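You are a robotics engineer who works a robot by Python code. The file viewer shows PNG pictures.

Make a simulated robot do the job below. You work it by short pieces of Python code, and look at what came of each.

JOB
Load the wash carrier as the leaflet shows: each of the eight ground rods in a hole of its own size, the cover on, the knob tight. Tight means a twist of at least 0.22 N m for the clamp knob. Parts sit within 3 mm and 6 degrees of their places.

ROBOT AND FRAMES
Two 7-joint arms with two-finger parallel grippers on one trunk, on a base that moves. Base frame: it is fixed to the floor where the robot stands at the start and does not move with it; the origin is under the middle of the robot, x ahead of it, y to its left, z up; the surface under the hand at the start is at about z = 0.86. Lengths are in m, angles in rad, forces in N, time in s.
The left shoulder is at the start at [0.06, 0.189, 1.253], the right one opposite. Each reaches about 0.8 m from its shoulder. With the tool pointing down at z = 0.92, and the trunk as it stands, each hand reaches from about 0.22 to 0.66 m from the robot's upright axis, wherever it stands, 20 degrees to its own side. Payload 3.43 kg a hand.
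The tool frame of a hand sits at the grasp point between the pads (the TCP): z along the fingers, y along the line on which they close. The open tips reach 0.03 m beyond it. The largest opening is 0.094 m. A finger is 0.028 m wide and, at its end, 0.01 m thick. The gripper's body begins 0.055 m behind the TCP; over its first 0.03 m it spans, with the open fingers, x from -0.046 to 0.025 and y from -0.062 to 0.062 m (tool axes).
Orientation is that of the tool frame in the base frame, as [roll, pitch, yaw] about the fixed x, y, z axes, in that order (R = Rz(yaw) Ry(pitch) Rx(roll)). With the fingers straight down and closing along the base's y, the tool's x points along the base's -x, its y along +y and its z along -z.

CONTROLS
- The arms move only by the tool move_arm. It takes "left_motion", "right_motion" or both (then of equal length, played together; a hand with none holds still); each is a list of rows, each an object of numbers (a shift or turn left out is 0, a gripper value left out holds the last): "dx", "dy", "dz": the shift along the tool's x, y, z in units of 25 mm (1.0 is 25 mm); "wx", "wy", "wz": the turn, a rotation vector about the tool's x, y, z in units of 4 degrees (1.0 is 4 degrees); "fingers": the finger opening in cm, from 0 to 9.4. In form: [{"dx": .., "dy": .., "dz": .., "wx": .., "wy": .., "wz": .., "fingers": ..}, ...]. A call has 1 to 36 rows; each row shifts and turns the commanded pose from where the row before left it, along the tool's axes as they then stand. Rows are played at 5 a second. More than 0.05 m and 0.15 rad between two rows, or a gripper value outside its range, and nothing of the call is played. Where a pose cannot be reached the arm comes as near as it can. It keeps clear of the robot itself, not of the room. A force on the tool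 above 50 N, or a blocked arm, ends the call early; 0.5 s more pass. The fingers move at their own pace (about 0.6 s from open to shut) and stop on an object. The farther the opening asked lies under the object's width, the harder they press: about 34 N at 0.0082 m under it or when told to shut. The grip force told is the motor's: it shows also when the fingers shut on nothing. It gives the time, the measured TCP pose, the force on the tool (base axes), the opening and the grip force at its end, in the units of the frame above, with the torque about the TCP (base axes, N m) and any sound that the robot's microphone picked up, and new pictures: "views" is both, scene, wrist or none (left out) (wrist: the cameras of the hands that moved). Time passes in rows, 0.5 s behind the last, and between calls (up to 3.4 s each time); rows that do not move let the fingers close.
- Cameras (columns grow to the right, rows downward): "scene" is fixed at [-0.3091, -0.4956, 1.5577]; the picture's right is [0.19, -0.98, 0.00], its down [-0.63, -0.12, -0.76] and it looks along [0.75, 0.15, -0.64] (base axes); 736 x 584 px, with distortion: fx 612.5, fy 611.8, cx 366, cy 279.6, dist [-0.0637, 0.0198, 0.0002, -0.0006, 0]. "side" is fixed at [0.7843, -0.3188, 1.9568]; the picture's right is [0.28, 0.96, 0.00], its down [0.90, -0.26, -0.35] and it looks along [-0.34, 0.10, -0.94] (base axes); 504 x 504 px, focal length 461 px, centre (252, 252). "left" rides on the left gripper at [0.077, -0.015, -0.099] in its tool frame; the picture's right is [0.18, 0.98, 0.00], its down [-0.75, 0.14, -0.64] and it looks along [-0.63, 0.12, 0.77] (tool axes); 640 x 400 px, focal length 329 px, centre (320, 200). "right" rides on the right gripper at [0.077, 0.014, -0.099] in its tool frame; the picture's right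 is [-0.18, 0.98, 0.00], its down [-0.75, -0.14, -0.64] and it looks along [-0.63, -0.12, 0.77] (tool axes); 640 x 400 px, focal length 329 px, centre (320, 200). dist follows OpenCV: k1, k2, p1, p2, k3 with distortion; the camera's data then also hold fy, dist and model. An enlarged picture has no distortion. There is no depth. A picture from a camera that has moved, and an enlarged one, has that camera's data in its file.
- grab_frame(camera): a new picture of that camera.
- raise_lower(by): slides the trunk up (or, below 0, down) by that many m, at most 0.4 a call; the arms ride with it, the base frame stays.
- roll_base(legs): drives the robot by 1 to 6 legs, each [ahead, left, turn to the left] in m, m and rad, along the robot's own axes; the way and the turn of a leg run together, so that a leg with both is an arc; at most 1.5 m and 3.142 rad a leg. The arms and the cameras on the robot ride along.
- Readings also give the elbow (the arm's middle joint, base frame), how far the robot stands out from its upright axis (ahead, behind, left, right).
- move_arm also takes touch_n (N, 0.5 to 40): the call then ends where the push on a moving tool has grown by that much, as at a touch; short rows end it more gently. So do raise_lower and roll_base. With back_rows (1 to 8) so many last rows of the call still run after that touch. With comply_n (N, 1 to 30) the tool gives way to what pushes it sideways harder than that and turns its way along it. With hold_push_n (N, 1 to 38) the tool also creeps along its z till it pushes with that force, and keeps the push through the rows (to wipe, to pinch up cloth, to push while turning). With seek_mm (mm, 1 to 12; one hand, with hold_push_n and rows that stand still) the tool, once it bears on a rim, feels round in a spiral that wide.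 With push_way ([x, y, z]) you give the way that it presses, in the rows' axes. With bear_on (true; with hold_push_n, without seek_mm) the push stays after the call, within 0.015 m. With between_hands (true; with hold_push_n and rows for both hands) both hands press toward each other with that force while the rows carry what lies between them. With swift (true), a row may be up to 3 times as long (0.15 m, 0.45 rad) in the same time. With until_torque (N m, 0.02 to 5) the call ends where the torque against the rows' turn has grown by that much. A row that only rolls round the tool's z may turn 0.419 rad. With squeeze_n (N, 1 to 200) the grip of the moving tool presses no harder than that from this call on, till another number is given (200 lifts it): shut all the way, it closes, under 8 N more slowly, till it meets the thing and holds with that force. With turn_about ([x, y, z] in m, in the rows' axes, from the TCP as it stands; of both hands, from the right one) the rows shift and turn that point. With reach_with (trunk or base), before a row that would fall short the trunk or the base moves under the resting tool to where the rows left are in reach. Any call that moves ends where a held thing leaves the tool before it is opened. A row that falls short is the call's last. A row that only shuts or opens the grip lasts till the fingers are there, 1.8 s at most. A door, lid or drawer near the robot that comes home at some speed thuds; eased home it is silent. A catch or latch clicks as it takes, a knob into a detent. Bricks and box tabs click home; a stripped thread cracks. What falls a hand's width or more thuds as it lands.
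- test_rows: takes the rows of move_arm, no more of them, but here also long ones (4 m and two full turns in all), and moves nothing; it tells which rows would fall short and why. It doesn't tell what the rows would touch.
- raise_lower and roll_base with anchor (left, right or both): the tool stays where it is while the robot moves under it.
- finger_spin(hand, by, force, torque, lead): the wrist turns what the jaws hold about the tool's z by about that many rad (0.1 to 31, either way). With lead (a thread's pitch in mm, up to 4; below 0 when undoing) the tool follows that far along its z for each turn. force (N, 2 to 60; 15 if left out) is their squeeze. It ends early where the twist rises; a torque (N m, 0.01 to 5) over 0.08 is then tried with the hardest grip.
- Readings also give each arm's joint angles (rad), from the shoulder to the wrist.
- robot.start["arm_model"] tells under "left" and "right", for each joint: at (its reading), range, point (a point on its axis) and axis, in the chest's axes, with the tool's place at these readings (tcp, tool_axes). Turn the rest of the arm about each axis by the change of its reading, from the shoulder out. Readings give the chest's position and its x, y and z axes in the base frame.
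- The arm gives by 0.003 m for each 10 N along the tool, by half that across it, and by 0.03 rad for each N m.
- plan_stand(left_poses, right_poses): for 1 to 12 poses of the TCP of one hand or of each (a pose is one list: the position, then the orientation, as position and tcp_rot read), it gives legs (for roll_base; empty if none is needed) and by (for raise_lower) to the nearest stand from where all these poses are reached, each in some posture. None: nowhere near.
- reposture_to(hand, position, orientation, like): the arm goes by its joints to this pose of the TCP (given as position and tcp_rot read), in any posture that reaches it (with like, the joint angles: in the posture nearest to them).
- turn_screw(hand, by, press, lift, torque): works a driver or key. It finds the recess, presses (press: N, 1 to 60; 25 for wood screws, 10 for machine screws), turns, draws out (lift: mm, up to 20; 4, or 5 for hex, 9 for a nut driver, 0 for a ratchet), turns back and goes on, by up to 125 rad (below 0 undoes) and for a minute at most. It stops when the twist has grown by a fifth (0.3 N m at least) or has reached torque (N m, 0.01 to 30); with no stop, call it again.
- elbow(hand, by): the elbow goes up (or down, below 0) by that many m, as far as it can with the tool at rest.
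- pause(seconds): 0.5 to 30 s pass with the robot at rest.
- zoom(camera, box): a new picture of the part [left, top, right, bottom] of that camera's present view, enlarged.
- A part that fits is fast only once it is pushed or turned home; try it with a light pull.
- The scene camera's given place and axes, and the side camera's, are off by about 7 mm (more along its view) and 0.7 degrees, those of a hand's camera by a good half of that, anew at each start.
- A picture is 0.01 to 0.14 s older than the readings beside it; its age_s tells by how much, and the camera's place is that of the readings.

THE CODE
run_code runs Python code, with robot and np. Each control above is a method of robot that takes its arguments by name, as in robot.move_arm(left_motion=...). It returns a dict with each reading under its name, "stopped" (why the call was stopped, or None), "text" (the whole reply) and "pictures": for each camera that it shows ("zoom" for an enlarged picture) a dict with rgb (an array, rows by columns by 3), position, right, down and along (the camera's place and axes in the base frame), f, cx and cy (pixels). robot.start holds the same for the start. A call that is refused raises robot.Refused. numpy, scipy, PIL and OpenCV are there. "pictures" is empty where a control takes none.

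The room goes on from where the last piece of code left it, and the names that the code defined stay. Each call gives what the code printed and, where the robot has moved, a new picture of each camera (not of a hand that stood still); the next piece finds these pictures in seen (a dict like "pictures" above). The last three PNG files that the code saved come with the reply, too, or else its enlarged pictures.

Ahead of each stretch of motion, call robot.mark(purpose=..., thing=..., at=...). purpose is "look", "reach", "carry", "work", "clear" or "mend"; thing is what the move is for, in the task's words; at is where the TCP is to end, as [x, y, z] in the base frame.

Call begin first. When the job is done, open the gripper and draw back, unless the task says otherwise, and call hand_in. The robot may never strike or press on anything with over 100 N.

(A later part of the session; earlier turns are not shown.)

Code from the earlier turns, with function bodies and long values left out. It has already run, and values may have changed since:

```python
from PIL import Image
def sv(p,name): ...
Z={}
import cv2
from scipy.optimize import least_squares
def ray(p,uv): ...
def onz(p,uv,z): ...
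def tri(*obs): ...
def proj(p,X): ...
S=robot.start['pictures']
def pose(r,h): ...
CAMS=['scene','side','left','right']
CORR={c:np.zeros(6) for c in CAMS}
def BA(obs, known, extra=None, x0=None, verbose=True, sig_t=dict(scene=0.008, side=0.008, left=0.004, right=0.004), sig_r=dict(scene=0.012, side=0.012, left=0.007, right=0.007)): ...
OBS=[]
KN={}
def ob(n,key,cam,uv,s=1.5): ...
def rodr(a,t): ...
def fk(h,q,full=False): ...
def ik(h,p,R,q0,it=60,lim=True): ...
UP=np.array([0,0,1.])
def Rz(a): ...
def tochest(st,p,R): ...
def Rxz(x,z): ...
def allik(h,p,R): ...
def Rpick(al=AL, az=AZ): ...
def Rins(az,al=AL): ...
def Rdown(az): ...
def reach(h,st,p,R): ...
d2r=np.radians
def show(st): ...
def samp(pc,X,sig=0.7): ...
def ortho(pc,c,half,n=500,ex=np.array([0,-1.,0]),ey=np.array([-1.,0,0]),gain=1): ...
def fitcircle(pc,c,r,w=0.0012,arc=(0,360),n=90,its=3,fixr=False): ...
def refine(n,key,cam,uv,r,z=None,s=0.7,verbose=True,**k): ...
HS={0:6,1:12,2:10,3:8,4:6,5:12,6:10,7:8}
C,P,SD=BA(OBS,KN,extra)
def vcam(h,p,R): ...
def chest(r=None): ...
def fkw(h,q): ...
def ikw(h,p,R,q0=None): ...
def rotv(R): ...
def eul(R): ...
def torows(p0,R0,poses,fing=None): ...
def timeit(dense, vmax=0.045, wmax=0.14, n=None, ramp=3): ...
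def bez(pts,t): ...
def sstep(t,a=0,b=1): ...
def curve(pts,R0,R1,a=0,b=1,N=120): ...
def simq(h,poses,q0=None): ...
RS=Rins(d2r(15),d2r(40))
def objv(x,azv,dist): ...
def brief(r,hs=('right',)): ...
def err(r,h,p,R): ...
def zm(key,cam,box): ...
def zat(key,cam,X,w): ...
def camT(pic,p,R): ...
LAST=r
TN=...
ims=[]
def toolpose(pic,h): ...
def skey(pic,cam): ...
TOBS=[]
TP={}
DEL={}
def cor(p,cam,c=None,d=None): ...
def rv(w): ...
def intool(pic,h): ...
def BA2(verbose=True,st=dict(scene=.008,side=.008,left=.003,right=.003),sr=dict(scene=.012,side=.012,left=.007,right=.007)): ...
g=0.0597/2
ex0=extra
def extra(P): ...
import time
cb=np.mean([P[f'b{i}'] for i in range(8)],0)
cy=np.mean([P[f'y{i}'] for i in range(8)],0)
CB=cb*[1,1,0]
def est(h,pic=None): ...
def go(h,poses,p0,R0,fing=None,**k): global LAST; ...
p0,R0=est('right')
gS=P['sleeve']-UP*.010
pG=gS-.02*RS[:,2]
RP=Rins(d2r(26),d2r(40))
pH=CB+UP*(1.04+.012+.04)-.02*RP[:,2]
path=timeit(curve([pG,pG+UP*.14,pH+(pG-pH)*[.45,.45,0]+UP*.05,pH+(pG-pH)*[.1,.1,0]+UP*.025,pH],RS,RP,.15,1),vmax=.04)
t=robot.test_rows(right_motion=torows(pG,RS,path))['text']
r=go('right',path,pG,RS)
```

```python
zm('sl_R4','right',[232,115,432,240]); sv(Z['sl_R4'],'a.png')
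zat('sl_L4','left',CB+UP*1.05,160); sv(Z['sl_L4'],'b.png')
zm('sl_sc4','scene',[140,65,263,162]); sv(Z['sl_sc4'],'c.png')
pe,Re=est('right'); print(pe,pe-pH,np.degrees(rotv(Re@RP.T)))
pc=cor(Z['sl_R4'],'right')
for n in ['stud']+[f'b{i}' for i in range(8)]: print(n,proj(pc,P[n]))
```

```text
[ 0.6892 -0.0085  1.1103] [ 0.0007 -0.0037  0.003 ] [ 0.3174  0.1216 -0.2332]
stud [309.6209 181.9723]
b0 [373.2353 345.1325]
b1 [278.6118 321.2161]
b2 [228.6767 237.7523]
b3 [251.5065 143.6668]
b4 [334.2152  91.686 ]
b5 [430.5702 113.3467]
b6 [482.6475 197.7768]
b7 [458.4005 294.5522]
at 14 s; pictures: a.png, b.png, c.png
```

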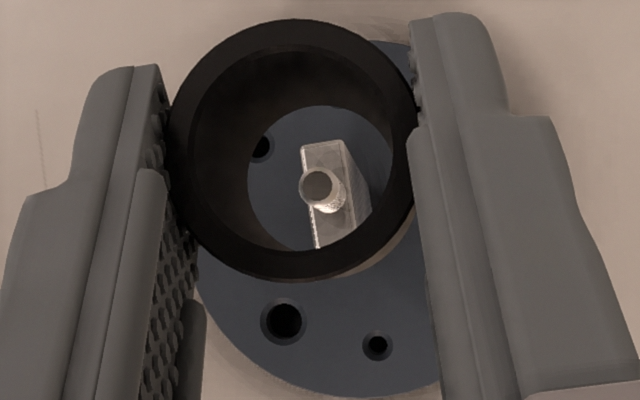

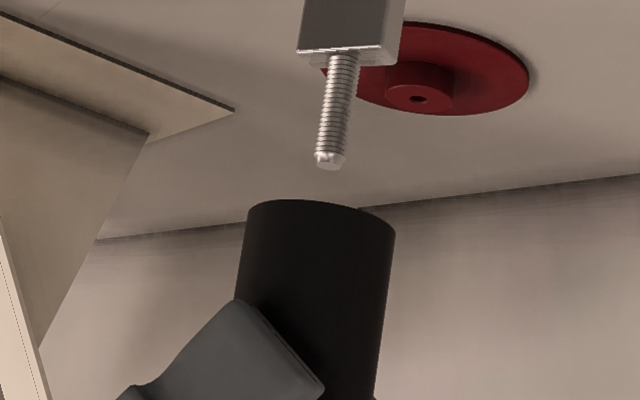

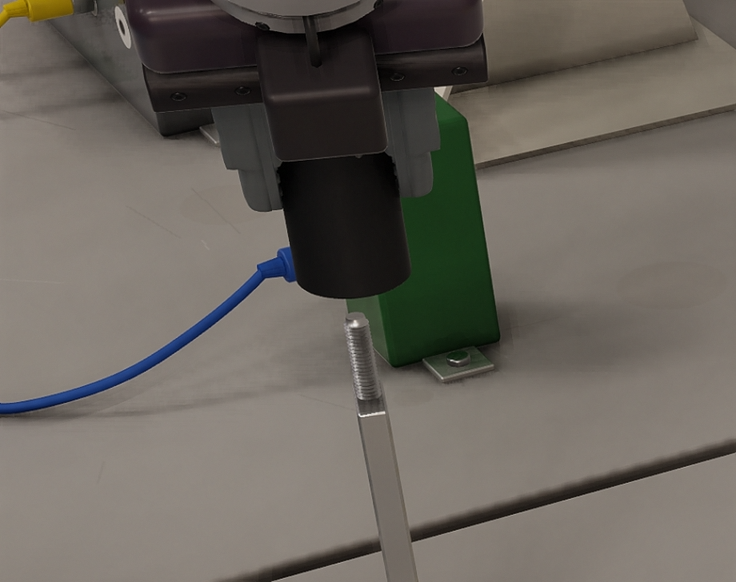

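```python
refine('b0','sl_R4','right',(377,346),.0053,w=.0008); refine('b1','sl_R4','right',(283,320),.0083,w=.0008)
refine('stud','sl_R4','right',(316,186),.003,w=.0006,s=1.5)
ob('stud','sl_L4','left',(329,163),2)
g=0.0343/2
for n,uv,sd_ in [('ta',(155,64),-1),('tb',(133,67),-1),('tc',(28,195),-1),('ta',(410,22),1),('tb',(432,17),1),('tc',(550,117),1)]: TOBS.append((n,Z['sl_R4'],'right',uv,1.5,sd_,g))
BA2()
cb=np.mean([P[f'b{i}'] for i in range(8)],0); CB=cb*[1,1,0]; print(cb,P['stud'])
pe,Re=est('right'); gp=pe+.02*Re[:,2]; print('grip pt',gp)
pc=cor(Z['sl_R4'],'right')
for dz in (.008,.010,.012):
    c,rr,e=fitcircle(pc,onz(pc,(293,149),gp[2]+dz),.018,w=.001,arc=(-30,80)); c2,r2,e2=fitcircle(pc,onz(pc,(322,180),gp[2]+dz-.049),.0135,w=.001,arc=(-20,170))
    print(dz,(c-CB)[:2]*1e3,rr,e,(c2-CB)[:2]*1e3,r2,e2)
def drawcirc(im,pc,c,r,col=(255,0,0),R=np.eye(3)):
    th=np.linspace(0,2*np.pi,60); X=c+r*(np.stack([np.cos(th),np.sin(th),0*th],-1)@R.T)
    cv2.polylines(im,[np.round(proj(pc,X)*16).astype(np.int32)],True,col,1,cv2.LINE_AA,4)
ims=[]
for k,cam in (('sl_R4','right'),('sl_L4','left'),('sl_sc4','scene')):
    pc=cor(Z[k],cam); im=(255*(Z[k]['rgb']/255)**0.6).astype(np.uint8).copy()
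    drawcirc(im,pc,gp+UP*.01,.018);drawcirc(im,pc,gp-UP*.04,.018);drawcirc(im,pc,gp-UP*.039,.0135,(0,255,0));drawcirc(im,pc,P['stud'],.003,(0,255,255));drawcirc(im,pc,CB+UP*1.014,.013,(0,255,255)); ims.append(im[:400,:640] if cam!='scene' else im[100:500,50:690])
Image.fromarray(np.hstack(ims)).save('a.png')
```

```text
b0 sl_R4 r=5.29 e=0.03 [ 0.2 -0.7] [ 0.4 -1.3]
b1 sl_R4 r=8.26 e=0.03 [-0.   1.2] [ 0.5 -1.4]
stud sl_R4 r=2.92 e=0.03 [ 0.7 -0.4] [-0.3 -1.5]
scene [-2.4  3.3 14.4 -1.5 20.1  4.1] sd [1.9 2.  1.6 1.9 1.8 1.6]
side [ 0.4 -2.7  3.7  1.  -1.3  0.2] sd [2.9 2.9 1.3 2.6 2.6 1.5]
left [-4.3  3.5  1.3 -3.4  3.9 -6.1] sd [0.3 0.6 0.7 2.  1.9 1.3]
right [-2.2 -0.6 -8.3 -4.5  0.6 -3.1] sd [0.3 0.7 0.7 2.2 1.7 1.1]
rms 0.35 []
left[ 88  43 238][ 32   6 -38] [-0.5 -0.1 -0.2  0.   0.2 -0.2]
left[137  -8 238][ 22 -23 -38] [ 0.1 -0.7 -0.2 -0.4 -0.1  0.8]
left[142  61 227][ -1 -48 -12] [ 0.4 -0.6  0.5 -0.3 -0.1  0.1]
right[ 33 -97 241][ 31  -6 -38] [-0.8  0.5  0.2  0.3  0.2 -0.1]
right[ 74 -35 222][ -1   6 -50] [-0.3  0.5  0.4  0.   0.1  0. ]
right[138  -5 247][ -2   6 -50] [ 0.2  0.7 -0.   0.2 -0.2 -0. ]
{'s1': array([ 23.6,  21.7, -64.2]), 's2': array([ 23.6,  39.4, -64.2]), 'ta': array([13. ,  1.1, 29.7]), 'tb': array([13.3,  4.4, 29.6]), 'tc': array([13. , 14.9,  0.9]), 'td': array([13.1, 10. ,  3.1])}
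[0.7001 0.0001 0.8812] [0.7003 0.0002 1.0386]
grip pt [ 0.701  -0.0022  1.095 ]
0.008 [ 1.0301 -2.3357] 0.017827322930245464 0.01193872402141745 [ 0.7816 -2.0504] 0.013542774707397188 0.02377669092637119
0.01 [ 0.8993 -2.619 ] 0.01757472760271069 0.011846388021330482 [ 0.6877 -2.2635] 0.01340023681156729 0.02383360550042169
0.012 [ 0.7689 -2.9024] 0.017321858724756535 0.011528754382102425 [ 0.5938 -2.4765] 0.013257632808481811 0.023701969376180687
at 14 s; pictures: a.png
```

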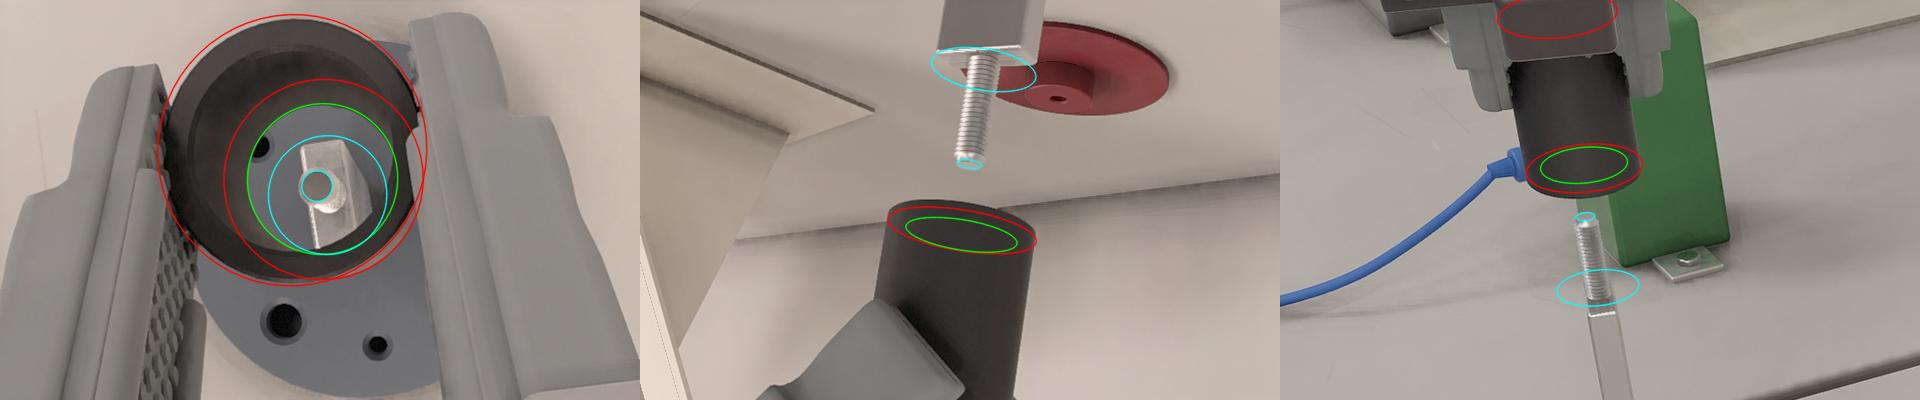

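```python
off=np.array([.0009,-.0022,0])
g1=gp-off-UP*.012; g2=g1*[1,1,0]+UP*(cb[2]+.042-.002)
poses=[(gp-off*.7-UP*.005-.02*RP[:,2],RP),(g1-.02*RP[:,2],RP)]+[(g1+(g2-g1)*k/8-.02*RP[:,2],RP) for k in range(1,9)]
robot.mark(purpose='carry',thing='sleeve',at=poses[-1][0].tolist())
r=go('right',poses,pe,Re,touch_n=5); err(r,'right',*poses[-1])
pe,Re=est('right'); print(pe+.02*Re[:,2])
zat('sl_L5','left',CB+UP*.92,260); sv(Z['sl_L5'],'a.png')
```

```text
t 21.4 stopped: stopped in row 10 (right hand): the force on the tool changed by as much as was asked; the commanded pose now lies on the row's line, as far along as the tool got
right p [0.6888, -0.0068, 0.9366] rot [3.136, -0.699, 0.452] F [-1.7, 0.8, 0.7] T [0.02, 0.01, -0.01] gap 0.0343 grip 34.0 q [-41.  58.  26.  70. 105.  26.  40.]
  | right joints allow a turn about the tool's z of: [2.443, -4.538]
  | stopped in row 10 (right hand): the force on the tool changed by as much as was asked; the commanded pose now lies on the row's line, as far along as the tool got
right pos err mm [ 0.2 -1.2  0. ] rot err deg [-0.2  -0.15 -0.31]
[ 0.7014 -0.0022  0.9217]
at 21 s; pictures: scene, right, side, a.png
```

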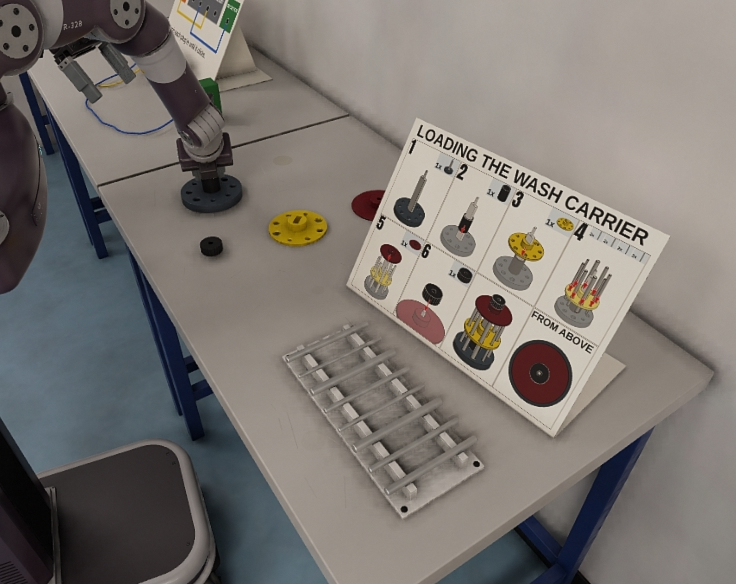

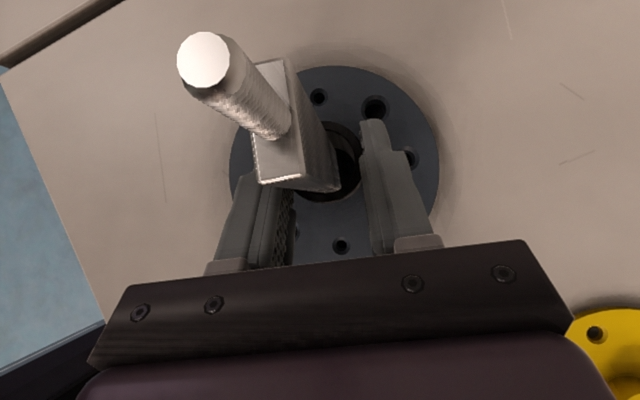

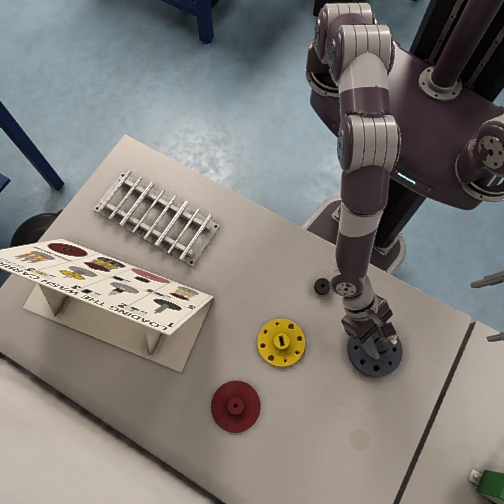

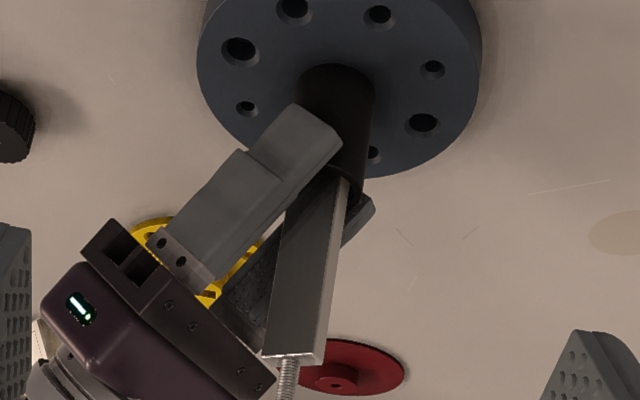

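```python
def holes(key,cam,k='b',ids=range(8),z=None,c0=None,a0=None,w=.0009):
    pc=cor(Z[key],cam); out={}
    for i in ids:
        X=P[f'{k}{i}'] if c0 is None else c0+.044*np.array([np.cos(a0-i*np.pi/4),np.sin(a0-i*np.pi/4),0])
        c,rr,e=fitcircle(pc,X,HS[i]/2e3+(.0023 if k=='b' else .0018),w=w,its=4); out[i]=c
        print(key,i,np.round((c-X)[:2]*1e3,2),'r',round(rr*1e3,2),'e',round(e,2))
    return out
holes('sl_L5','left',ids=[0,1,3,4,5]);
cy=np.mean([P[f'y{i}'] for i in range(8)],0); print(cy,P['yhub'])
TH=d2r(33); RY=Rins(d2r(0),TH)
def hubtcp(c,R,ahead=.005,clear=.0025):   # c: centre of the plate's top face
    d=R[:,2]*[1,1,0]; d/=np.linalg.norm(d); return c-d*ahead+UP*clear-R@[-.014,0,.03]
pY=hubtcp(cy,RY); pYh=pY+UP*.04
p0,R0=pe,Re; d=np.array([np.cos(d2r(26)),np.sin(d2r(26)),0])
path=timeit(curve([p0,p0-d*.09+UP*.03,p0-d*.13+UP*.06,pYh+UP*.05-d*.02,pYh],R0,RY,.3,1),vmax=.035)
for p,R in path: print(np.round(p+.03*R[:,2]-CB,3),end=' ')
print(np.round(simq('right',path))[[0,len(path)//2,-1]])
t=robot.test_rows(right_motion=torows(p0,R0,path))['text']; print(t); assert 'every row' in t
robot.mark(purpose='clear',thing='sleeve',at=p0.tolist())
r=go('right',[(p0,R0)],p0,R0,[5.6])
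robot.mark(purpose='reach',thing='yellow guide plate',at=pYh.tolist())
r=go('right',path,p0,R0); err(r,'right',pYh,RY)
zm('yel_R6','right',[215,70,465,226]); sv(Z['yel_R6'],'a.png')
```

```text
sl_L5 0 [-0.1  -0.24] r 5.28 e 0.07
sl_L5 1 [-0.04 -0.13] r 8.3 e 0.04
sl_L5 3 [-0.14 -0.19] r 6.31 e 0.05
sl_L5 4 [-0.1  -0.13] r 5.29 e 0.04
sl_L5 5 [-0.07 -0.14] r 8.29 e 0.07
[ 0.6237 -0.2024  0.8669] [ 0.6238 -0.2023  0.8825]
[-0.002 -0.004  0.918] [-0.021 -0.014  0.925] [-0.047 -0.031  0.937] [-0.069 -0.054  0.949] [-0.082 -0.085  0.956] [-0.088 -0.119  0.958] [-0.087 -0.154  0.955] [-0.081 -0.186  0.943] [-0.073 -0.201  0.927] [-0.07  -0.202  0.917] [[-40.  67.   5.  87. 112.  28.  31.   0.]
 [-24.  52.  13.  99. 109.  28.  28.   0.]
 [-21.  65.   5.  88. 105.  19.  44.   0.]]
every row is in reach
t 22.2 stopped: None
right p [0.689, -0.0078, 0.9375] rot [3.141, -0.697, 0.453] F [-0.7, -0.2, 0.4] T [0.02, 0.03, 0.01] gap 0.0567 grip 0.0 q [-41.  58.  26.  70. 105.  26.  40.]
  | right joints allow a turn about the tool's z of: [2.443, -4.538]
t 24.7 stopped: None
right p [0.6111, -0.2007, 0.9422] rot [3.141, -0.579, 0.004] F [-1.7, 0.0, -0.2] T [-0.03, 0.01, -0.02] gap 0.0567 grip 0.0 q [-21.  55.  25.  75.  99.  19.  50.]
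  | right joints allow a turn about the tool's z of: [2.269, -4.887]
right pos err mm [-3.   1.7  0. ] rot err deg [-0.03 -0.17  0.21]
at 25 s; pictures: scene, right, side, a.png
```

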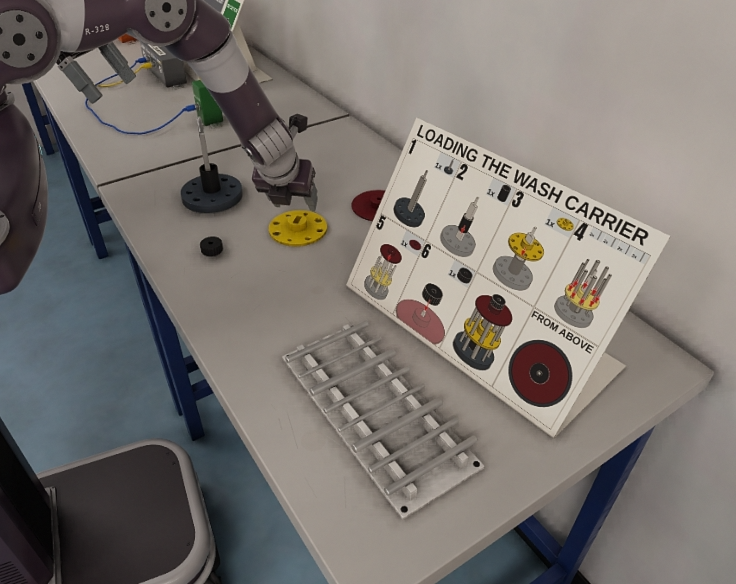

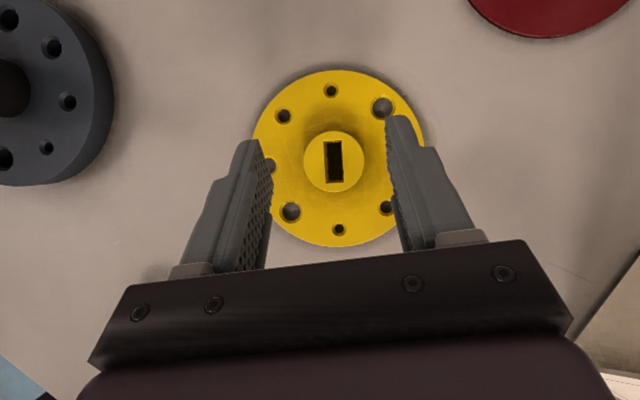

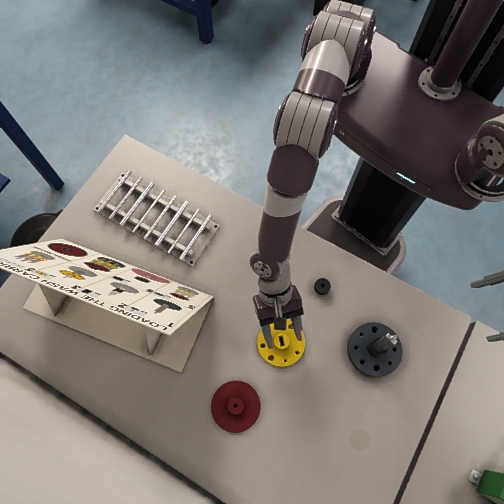

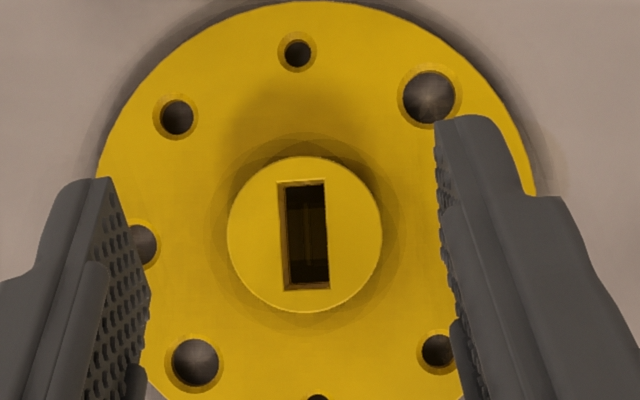

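```python
zm('car_R6','right',[0,0,300,188])
for n,uv in dict(y4=(297,52),y3=(176,117),y1=(195,361),y5=(429,97)).items(): refine(n,'yel_R6','right',uv,HS[int(n[1])]/2e3+.0018,w=.0008)
refine('yhub','yel_R6','right',(304,234),.018,w=.0008)
for n,uv in dict(b5=(17,41),b6=(112,101),b7=(143,216),b0=(97,314)).items(): refine(n,'car_R6','right',uv,HS[int(n[1])]/2e3+.0023,w=.0008,s=1)
BA2()
cb=np.mean([P[f'b{i}'] for i in range(8)],0); CB=cb*[1,1,0]; cy=np.mean([P[f'y{i}'] for i in range(8)],0); print(cb,cy,P['yhub'])
pe,Re=est('right'); pY=hubtcp(cy,RY); print(pe,LAST['right_position'],pY-pe,np.degrees(rotv(Re@RY.T)))
```

```text
y4 yel_R6 r=4.83 e=0.02 [-0.3 -0.4] [-0.2 -1.2]
y3 yel_R6 r=5.82 e=0.03 [-1.2 -1. ] [-0.2 -1.3]
y1 yel_R6 r=7.80 e=0.02 [-1.5  2.4] [ 0.1 -1.4]
y5 yel_R6 r=7.81 e=0.03 [ 0.1 -1.4] [-0.2 -1.3]
yhub yel_R6 r=17.86 e=0.03 [-0.6  1.2] [-0.2 -1.3]
b5 car_R6 r=8.23 e=0.04 [-3.1 -2.5] [-0.8 -2.2]
b6 car_R6 r=7.23 e=0.04 [-3.1 -0.9] [-0.6 -2.1]
b7 car_R6 r=6.24 e=0.05 [-0.3 -0.2] [-0.4 -1.9]
b0 car_R6 r=5.21 e=0.04 [ 0.6 -0.9] [-0.3 -2.1]
scene [-2.4  3.3 14.5 -1.6 20.2  4. ] sd [1.8 2.  1.6 1.9 1.7 1.5]
side [ 0.4 -2.6  3.8  1.  -1.3  0.2] sd [2.9 2.9 1.3 2.6 2.5 1.3]
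left [-4.3  3.3  1.6 -3.6  3.8 -6.1] sd [0.3 0.6 0.7 1.9 1.7 1.3]
right [-2.2 -0.9 -7.9 -4.7  0.2 -3. ] sd [0.2 0.6 0.7 2.  1.5 1. ]
rms 0.36 []
left[ 88  43 238][ 32   6 -38] [-0.5 -0.2 -0.2 -0.   0.2 -0.2]
left[137  -8 238][ 22 -23 -38] [ 0.1 -0.7  0.1 -0.4 -0.1  0.8]
left[142  61 227][ -1 -48 -12] [ 0.4 -0.4  0.6 -0.3 -0.1  0.1]
right[ 33 -97 241][ 31  -6 -38] [-0.8  0.6  0.3  0.4  0.2 -0.1]
right[ 74 -35 222][ -1   6 -50] [-0.4  0.4  0.6 -0.   0.1  0. ]
right[125 -43 214][ -5   6 -49] [-0.1  1.1  1.   0.5 -0.1 -0.2]
right[138  -5 247][ -2   6 -50] [ 0.1  0.5  0.   0.2 -0.1 -0. ]
{'s1': array([ 23.4,  21.7, -63.7]), 's2': array([ 23.5,  39.5, -63.7]), 'ta': array([13. ,  1.1, 30. ]), 'tb': array([13.2,  4.4, 30. ]), 'tc': array([13.1, 14.8,  1. ]), 'td': array([14.3,  9.5,  1.7])}
[0.7001 0.     0.8811] [ 0.6237 -0.2024  0.8668] [ 0.6238 -0.2024  0.8824]
[ 0.6124 -0.2013  0.9445] [0.6111, -0.2007, 0.9422] [ 0.0018 -0.0011 -0.0424] [ 0.0018 -0.1676  0.1131]
at 25 s; pictures: 067_zoom.png
```

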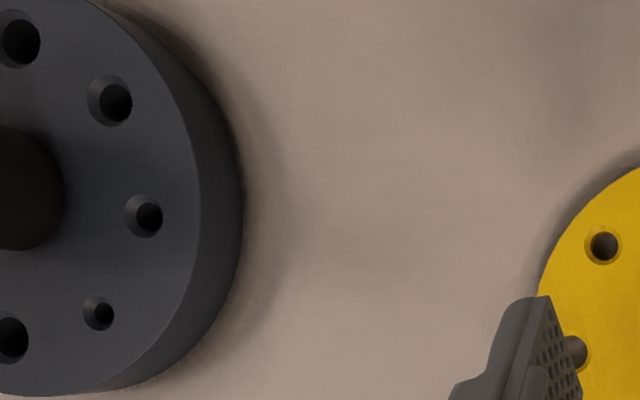

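```python
def patang(k): 
    c=np.mean([P[f'{k}{i}'] for i in range(8)],0)
    return np.angle(np.mean([complex(*(P[f'{k}{i}']-c)[:2])*np.exp(1j*i*np.pi/4) for i in range(8)]))
ab,ay=patang('b'),patang('y'); print(np.degrees([ab,ay])); dA=(ab-ay+np.pi)%(2*np.pi)-np.pi; print(np.degrees(dA))
path=timeit(curve([pe,pY+UP*.02,pY],Re,RY),vmax=.014,ramp=2)
robot.mark(purpose='reach',thing='yellow guide plate',at=pY.tolist())
r=go('right',path+[path[-1]],pe,Re,[5.0]*len(path)+[0]); err(r,'right',pY,RY)
assert 0.030<r['right_finger_gap']<0.038
zm('yel_R7','right',[195,40,455,202]); sv(Z['yel_R7'],'a.png')
RH=Rz(dA)@RY; pH=hubtcp(CB+UP*(1.0386+.008+.006),RH)
path=timeit(curve([pY,pY+UP*.16,pH+(pY-pH)*[.75,.75,0]+UP*.06,pH+(pY-pH)*[.15,.15,0]+UP*.03,pH],RY,RH,.2,.95),vmax=.035)
tl=RY.T@(cy-pY)
print([np.round([np.hypot(*(p+R@tl-CB)[:2]),(p+R@tl)[2]-.006],3).tolist() for p,R in path])
t=robot.test_rows(right_motion=torows(pY,RY,path))['text']; print(t); assert 'every row' in t
robot.mark(purpose='carry',thing='yellow guide plate',at=pH.tolist())
r=go('right',path,pY,RY); err(r,'right',pH,RH)
zm('yel_R8','right',[195,40,455,202]); sv(Z['yel_R8'],'b.png')
zat('yel_L8','left',CB+UP*1.04,200); sv(Z['yel_L8'],'c.png')
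```

```text
[-153.5898  174.9698]
31.440413121043015
t 27.3 stopped: None
right p [0.6154, -0.2043, 0.8994] rot [-3.141, -0.575, 0.004] F [-0.1, 0.0, 0.7] T [-0.03, -0.05, -0.03] gap 0.035 grip 33.9 q [-21.  62.  26.  68. 101.  19.  47.]
  | right joints allow a turn about the tool's z of: [2.269, -4.887]
right pos err mm [ 1.2 -1.9 -2.7] rot err deg [0.03 0.05 0.25]
[[0.216, 0.872], [0.215, 0.894], [0.212, 0.927], [0.206, 0.96], [0.196, 0.991], [0.179, 1.02], [0.157, 1.045], [0.128, 1.062], [0.096, 1.071], [0.062, 1.07], [0.029, 1.063], [0.009, 1.053], [0.0, 1.047]]
every row is in reach
t 30.4 stopped: None
right p [0.6926, -0.0042, 1.0851] rot [-3.141, -0.577, 0.551] F [-0.6, 0.6, -1.5] T [-0.03, 0.04, -0.02] gap 0.035 grip 34.2 q [-42.  48.   3.  88.  56.  28.  87.]
  | right joints allow a turn about the tool's z of: [1.396, -4.712]
right pos err mm [ 0.7  0.8 -2.8] rot err deg [ 0.06 -0.04  0.15]
at 30 s; pictures: scene, right, side, a.png, b.png, c.png
```

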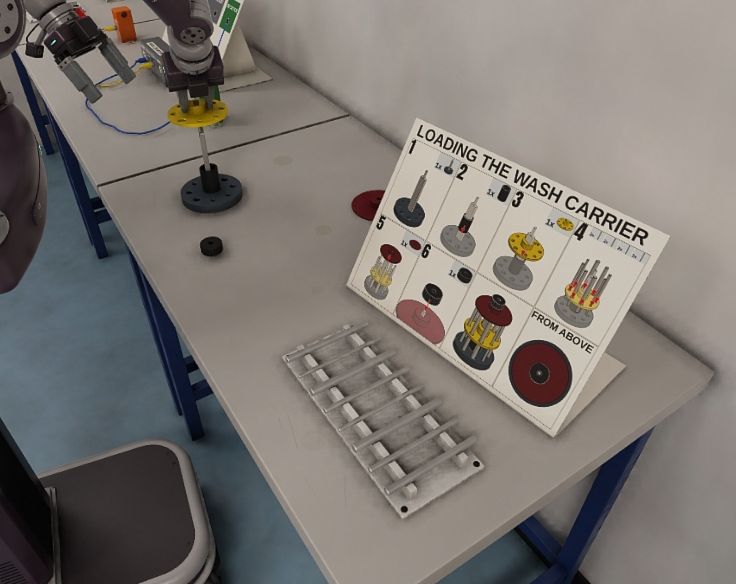

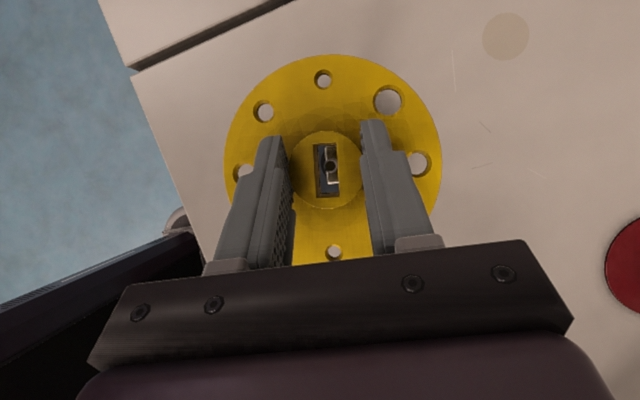

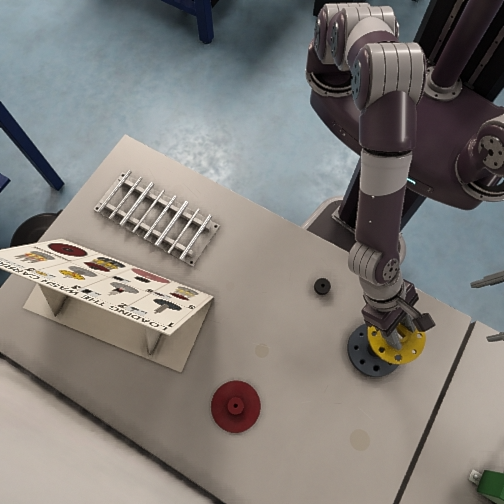

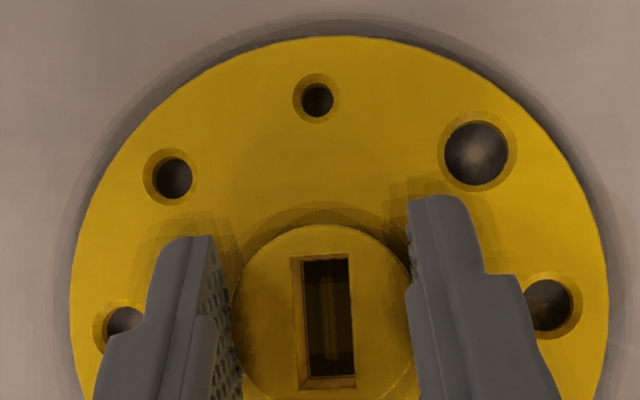

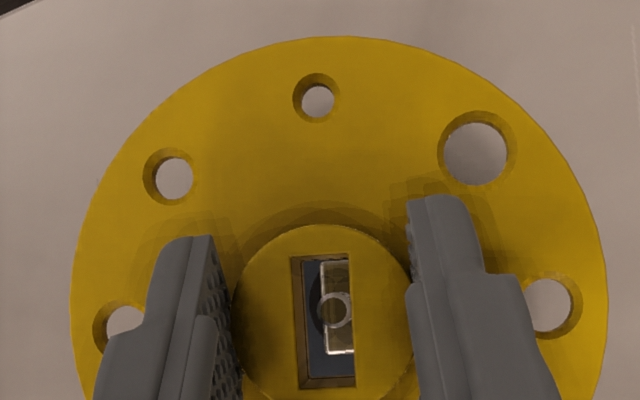

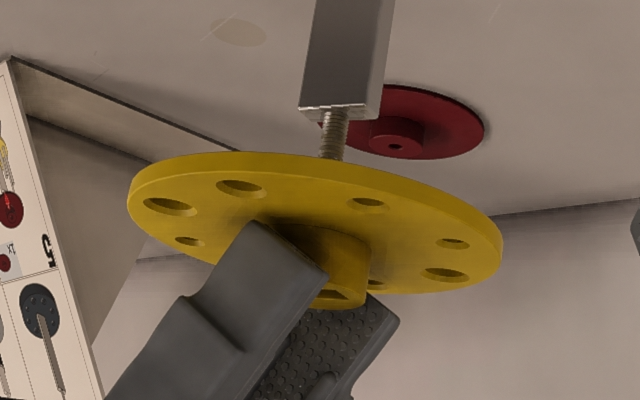

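```python
zm('slot_R8','right',[275,135,382,202]); sv(Z['slot_R8'],'a.png')
zm('yel_side8','side',[345,305,429,389]); sv(Z['yel_side8'],'b.png')
pe,Re=est('right'); cyh=pe+Re@tl; print(cyh)
pc=cor(Z['yel_R8'],'right')
def fitpat(pts,z=None):
    ii=list(pts); X=np.array([pts[i][:2] for i in ii]); Q=np.array([.044*np.exp(-1j*i*np.pi/4) for i in ii]); W=X[:,0]+1j*X[:,1]
    A=np.stack([np.ones(len(ii)),Q],1); s=np.linalg.lstsq(A,W,rcond=None)[0]
    return np.array([s[0].real,s[0].imag]),np.angle(s[1]),abs(s[1]),np.abs(A@s-W).max()
def platefit(key,cam,c0,a0,ids,k='y'):
    pc=cor(Z[key],cam); c0=c0.copy()
    for it in range(3):
        pts={i:fitcircle(pc,c0+.044*np.array([np.cos(a0-i*np.pi/4),np.sin(a0-i*np.pi/4),0]),HS[i]/2e3+(.0018 if k=='y' else .0023),w=.0008,its=4)[0] for i in ids}
        c,a0,s,e=fitpat(pts); c0[:2]=c
        if cam=='right': c0=pc['position']+(c0-pc['position'])/s
    print(key,'centre',c0,'rel',np.round((c0-CB)[:2]*1e3,2),'ang',np.round(np.degrees(a0-ab),2),'scale',round(s,4),'res',round(e*1e3,2)); return c0,a0
c0=onz(pc,(316,97),cyh[2])+.044*np.array([np.cos(ab),np.sin(ab),0])
cY,aY=platefit('yel_R8','right',c0,ab,[3,4,5])
ps=cor(Z['slot_R8'],'right'); print('stud pred',proj(ps,P['stud']))
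Image.fromarray(np.hstack([ortho(ps,CB+UP*z,.016,gain=1.5,ex=Rz(ab+np.pi)@[0,-1.,0],ey=Rz(ab+np.pi)@[-1.,0,0]) for z in (cY[2]+.0156,P['stud'][2],1.0136)])).save('c.png')
```

```text
[0.7008 0.0002 1.0501]
yel_R8 centre [ 0.6995 -0.0006  1.0508] rel [-0.58 -0.61] ang 0.07 scale 1.0 res 0.01
stud pred [328.4074 187.2943]
at 30 s; pictures: a.png, b.png, c.png
```

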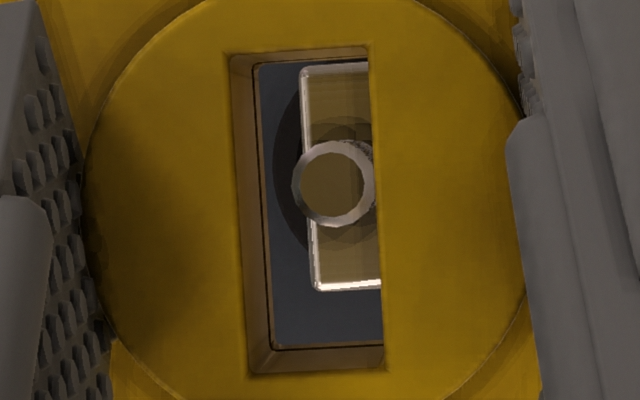

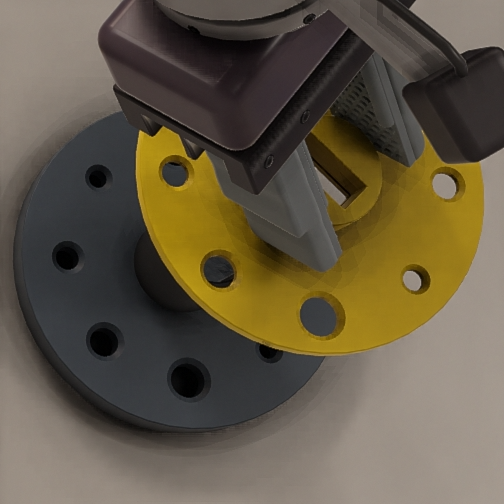

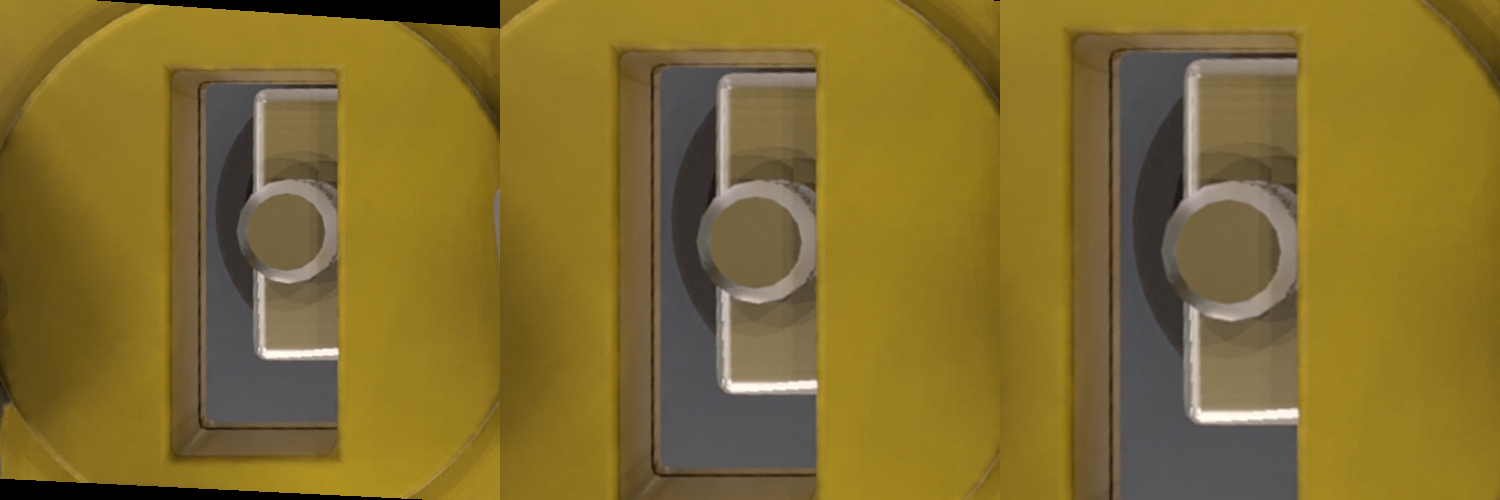

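```python
dP=np.array([np.cos(ab+np.pi),np.sin(ab+np.pi),0]); lP=np.cross(UP,dP)
p1=pe+dP*.0012-UP*.004; p2=pe+dP*.0012-UP*.028
robot.mark(purpose='carry',thing='yellow guide plate',at=p2.tolist())
r=go('right',[(p1,Re),(p2,Re)],pe,Re,touch_n=3); err(r,'right',p2,Re)
def slotview(tag):
    zm('yel_R'+tag,'right',[195,40,455,202]); zm('slot_R'+tag,'right',[275,130,392,203])
    pe,Re=est('right'); pc=cor(Z['yel_R'+tag],'right'); z=(pe+Re@tl)[2]
    cY,aY=platefit('yel_R'+tag,'right',onz(pc,(316,97),z)-.044*dP,ab,[3,4,5])
    ps=cor(Z['slot_R'+tag],'right')
    Image.fromarray(np.hstack([ortho(ps,CB+UP*z,.016,gain=1.5,ex=-lP,ey=-dP) for z in (cY[2]+.0156,P['stud'][2],1.0136)])).save('c.png')
    print('plate ahead/left mm',(cY-CB)@dP*1e3,(cY-CB)@lP*1e3)
    return pe,Re,cY
pe,Re,cY=slotview('9')
zat('yel_L9','left',CB+UP*1.02,200); sv(Z['yel_L9'],'b.png')
```

```text
t 32.2 stopped: None
right p [0.6928, -0.0048, 1.0582] rot [-3.141, -0.577, 0.549] F [-0.2, 0.0, -0.8] T [0.0, 0.01, 0.02] gap 0.035 grip 34.0 q [-42.  51.   5.  86.  60.  27.  82.]
  | right joints allow a turn about the tool's z of: [1.571, -4.712]
right pos err mm [-0.9 -0.5  0.9] rot err deg [ 0.06 -0.03 -0.07]
yel_R9 centre [ 0.7009 -0.0003  1.0234] rel [ 0.81 -0.38] ang -0.0 scale 1.0 res 0.01
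plate ahead/left mm 0.5583482280429034 -0.6996155117432242
at 32 s; pictures: scene, right, side, c.png, b.png
```

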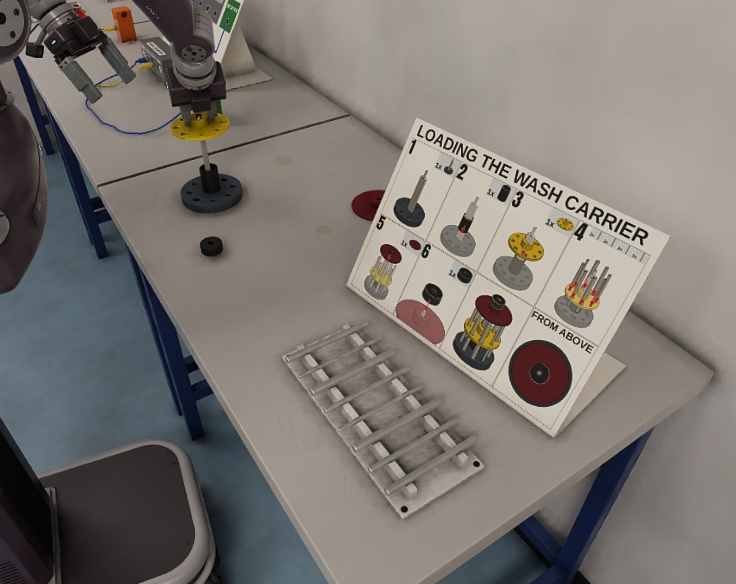

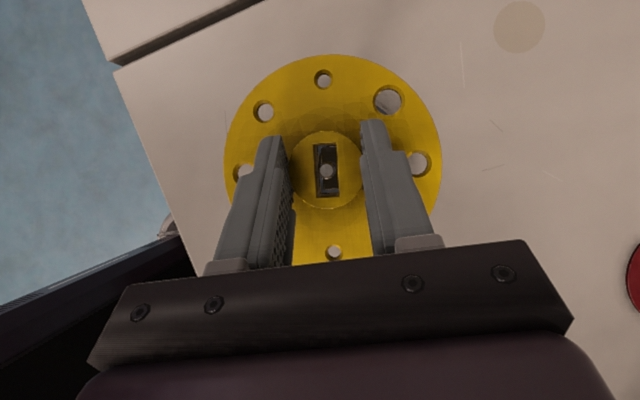

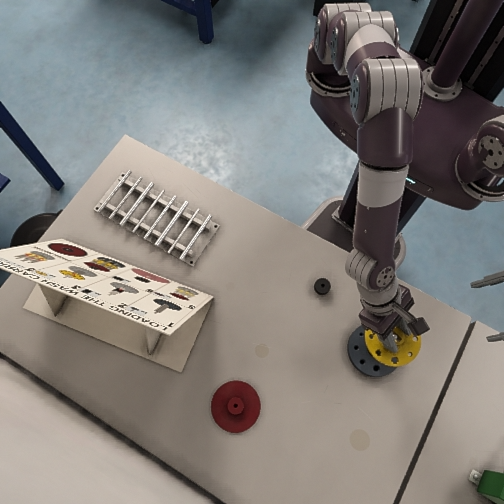

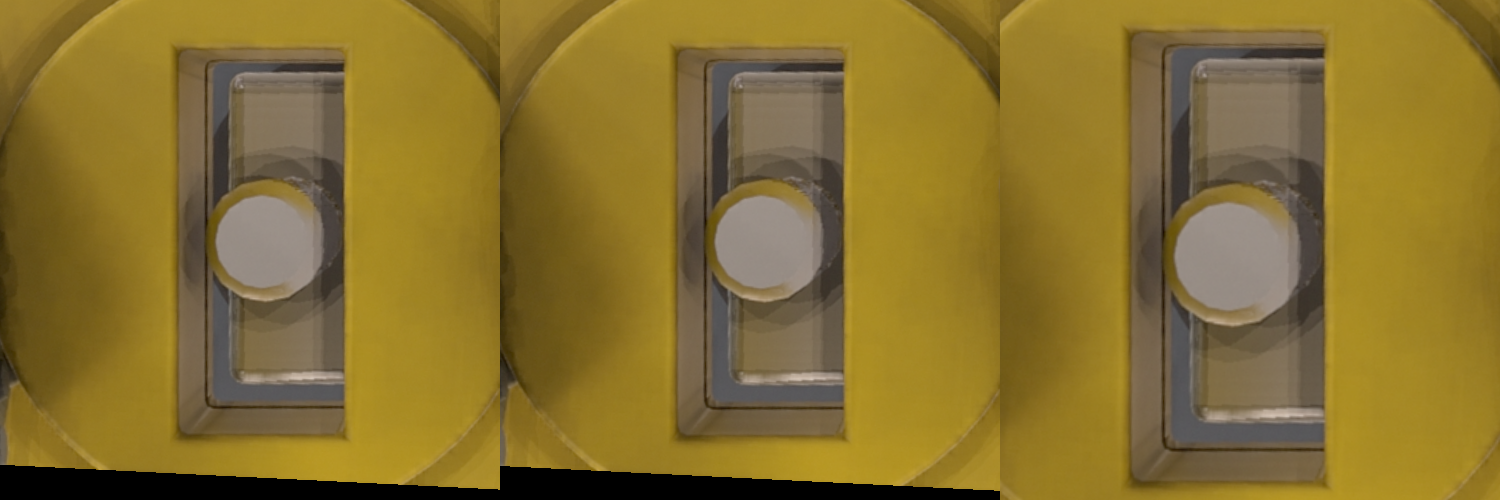

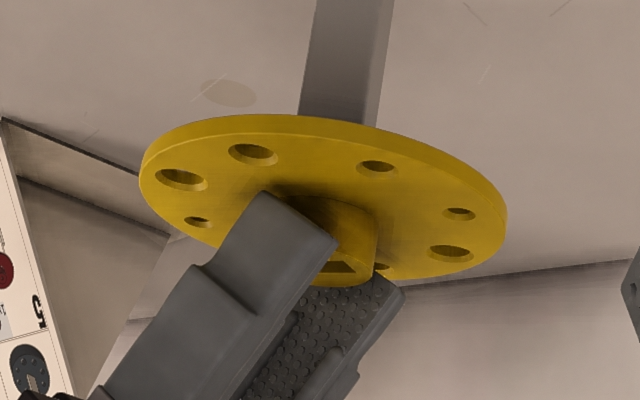

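```python
poses=[(pe-UP*.089*k/4,Re) for k in range(1,5)]
robot.mark(purpose='carry',thing='yellow guide plate',at=poses[-1][0].tolist())
r=go('right',poses,pe,Re,touch_n=5); err(r,'right',*poses[-1])
pe,Re=est('right'); print(pe+Re@tl)
zat('yel_L10','left',CB+UP*.92,260); sv(Z['yel_L10'],'a.png')
holes('yel_L10','left',ids=[1,3]);
```

```text
t 34.8 stopped: stopped in row 3 (right hand): the force on the tool changed by as much as was asked; the commanded pose now lies on the row's line, as far along as the tool got
right p [0.6938, -0.0041, 1.0117] rot [-3.141, -0.574, 0.55] F [-2.7, -1.3, -1.9] T [-0.02, 0.08, 0.0] gap 0.035 grip 33.6 q [-42.  56.   8.  82.  67.  25.  74.]
  | right joints allow a turn about the tool's z of: [1.745, -4.712]
  | stopped in row 3 (right hand): the force on the tool changed by as much as was asked; the commanded pose now lies on the row's line, as far along as the tool got
right pos err mm [-0.2  0.5 42.8] rot err deg [-0.07  0.08  0.04]
[0.7019 0.0001 0.9776]
yel_L10 1 [ 0.07 -0.17] r 8.31 e 0.04
yel_L10 3 [ 0.02 -0.15] r 6.29 e 0.05
at 35 s; pictures: scene, right, side, a.png
```

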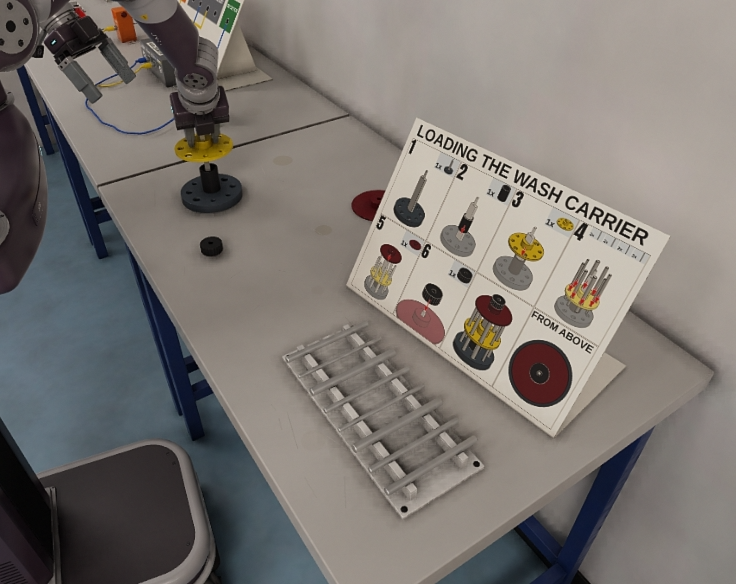

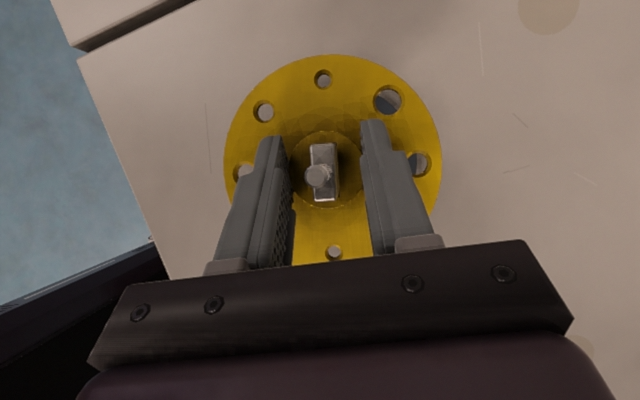

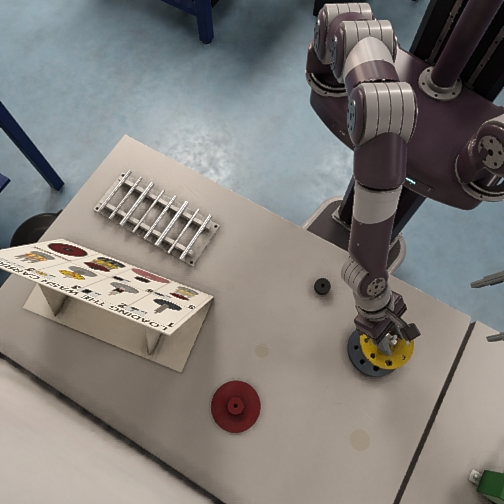

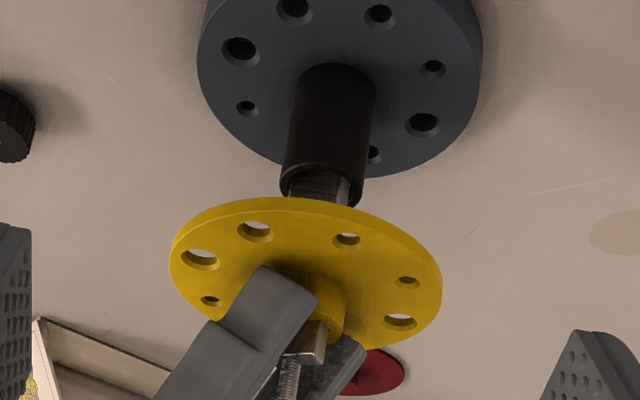

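```python
poses=[(pe-dP*.001-UP*.004,Re),(pe-dP*.0013-UP*.024,Re),(pe-dP*.0016-UP*.0435,Re)]
robot.mark(purpose='carry',thing='yellow guide plate',at=poses[-1][0].tolist())
r=go('right',poses,pe,Re,touch_n=6); err(r,'right',*poses[-1])
pe,Re=est('right'); print(pe+Re@tl)
zat('yel_L11','left',CB+UP*.92,260); sv(Z['yel_L11'],'a.png')
holes('yel_L11','left',ids=[1,3]);
```

```text
t 36.9 stopped: None
right p [0.6925, -0.0053, 0.9718] rot [-3.139, -0.579, 0.552] F [0.3, 2.0, -0.4] T [0.03, -0.06, 0.01] gap 0.035 grip 33.7 q [-42.  60.  11.  77.  74.  24.  66.]
  | right joints allow a turn about the tool's z of: [1.92, -4.887]
right pos err mm [0.1 0.3 2.4] rot err deg [ 0.24 -0.21  0.23]
[ 0.7015 -0.      0.9367]
yel_L11 1 [-0.83 -1.48] r 8.33 e 0.05
yel_L11 3 [-0.77 -1.28] r 6.3 e 0.06
at 37 s; pictures: scene, right, side, a.png
```

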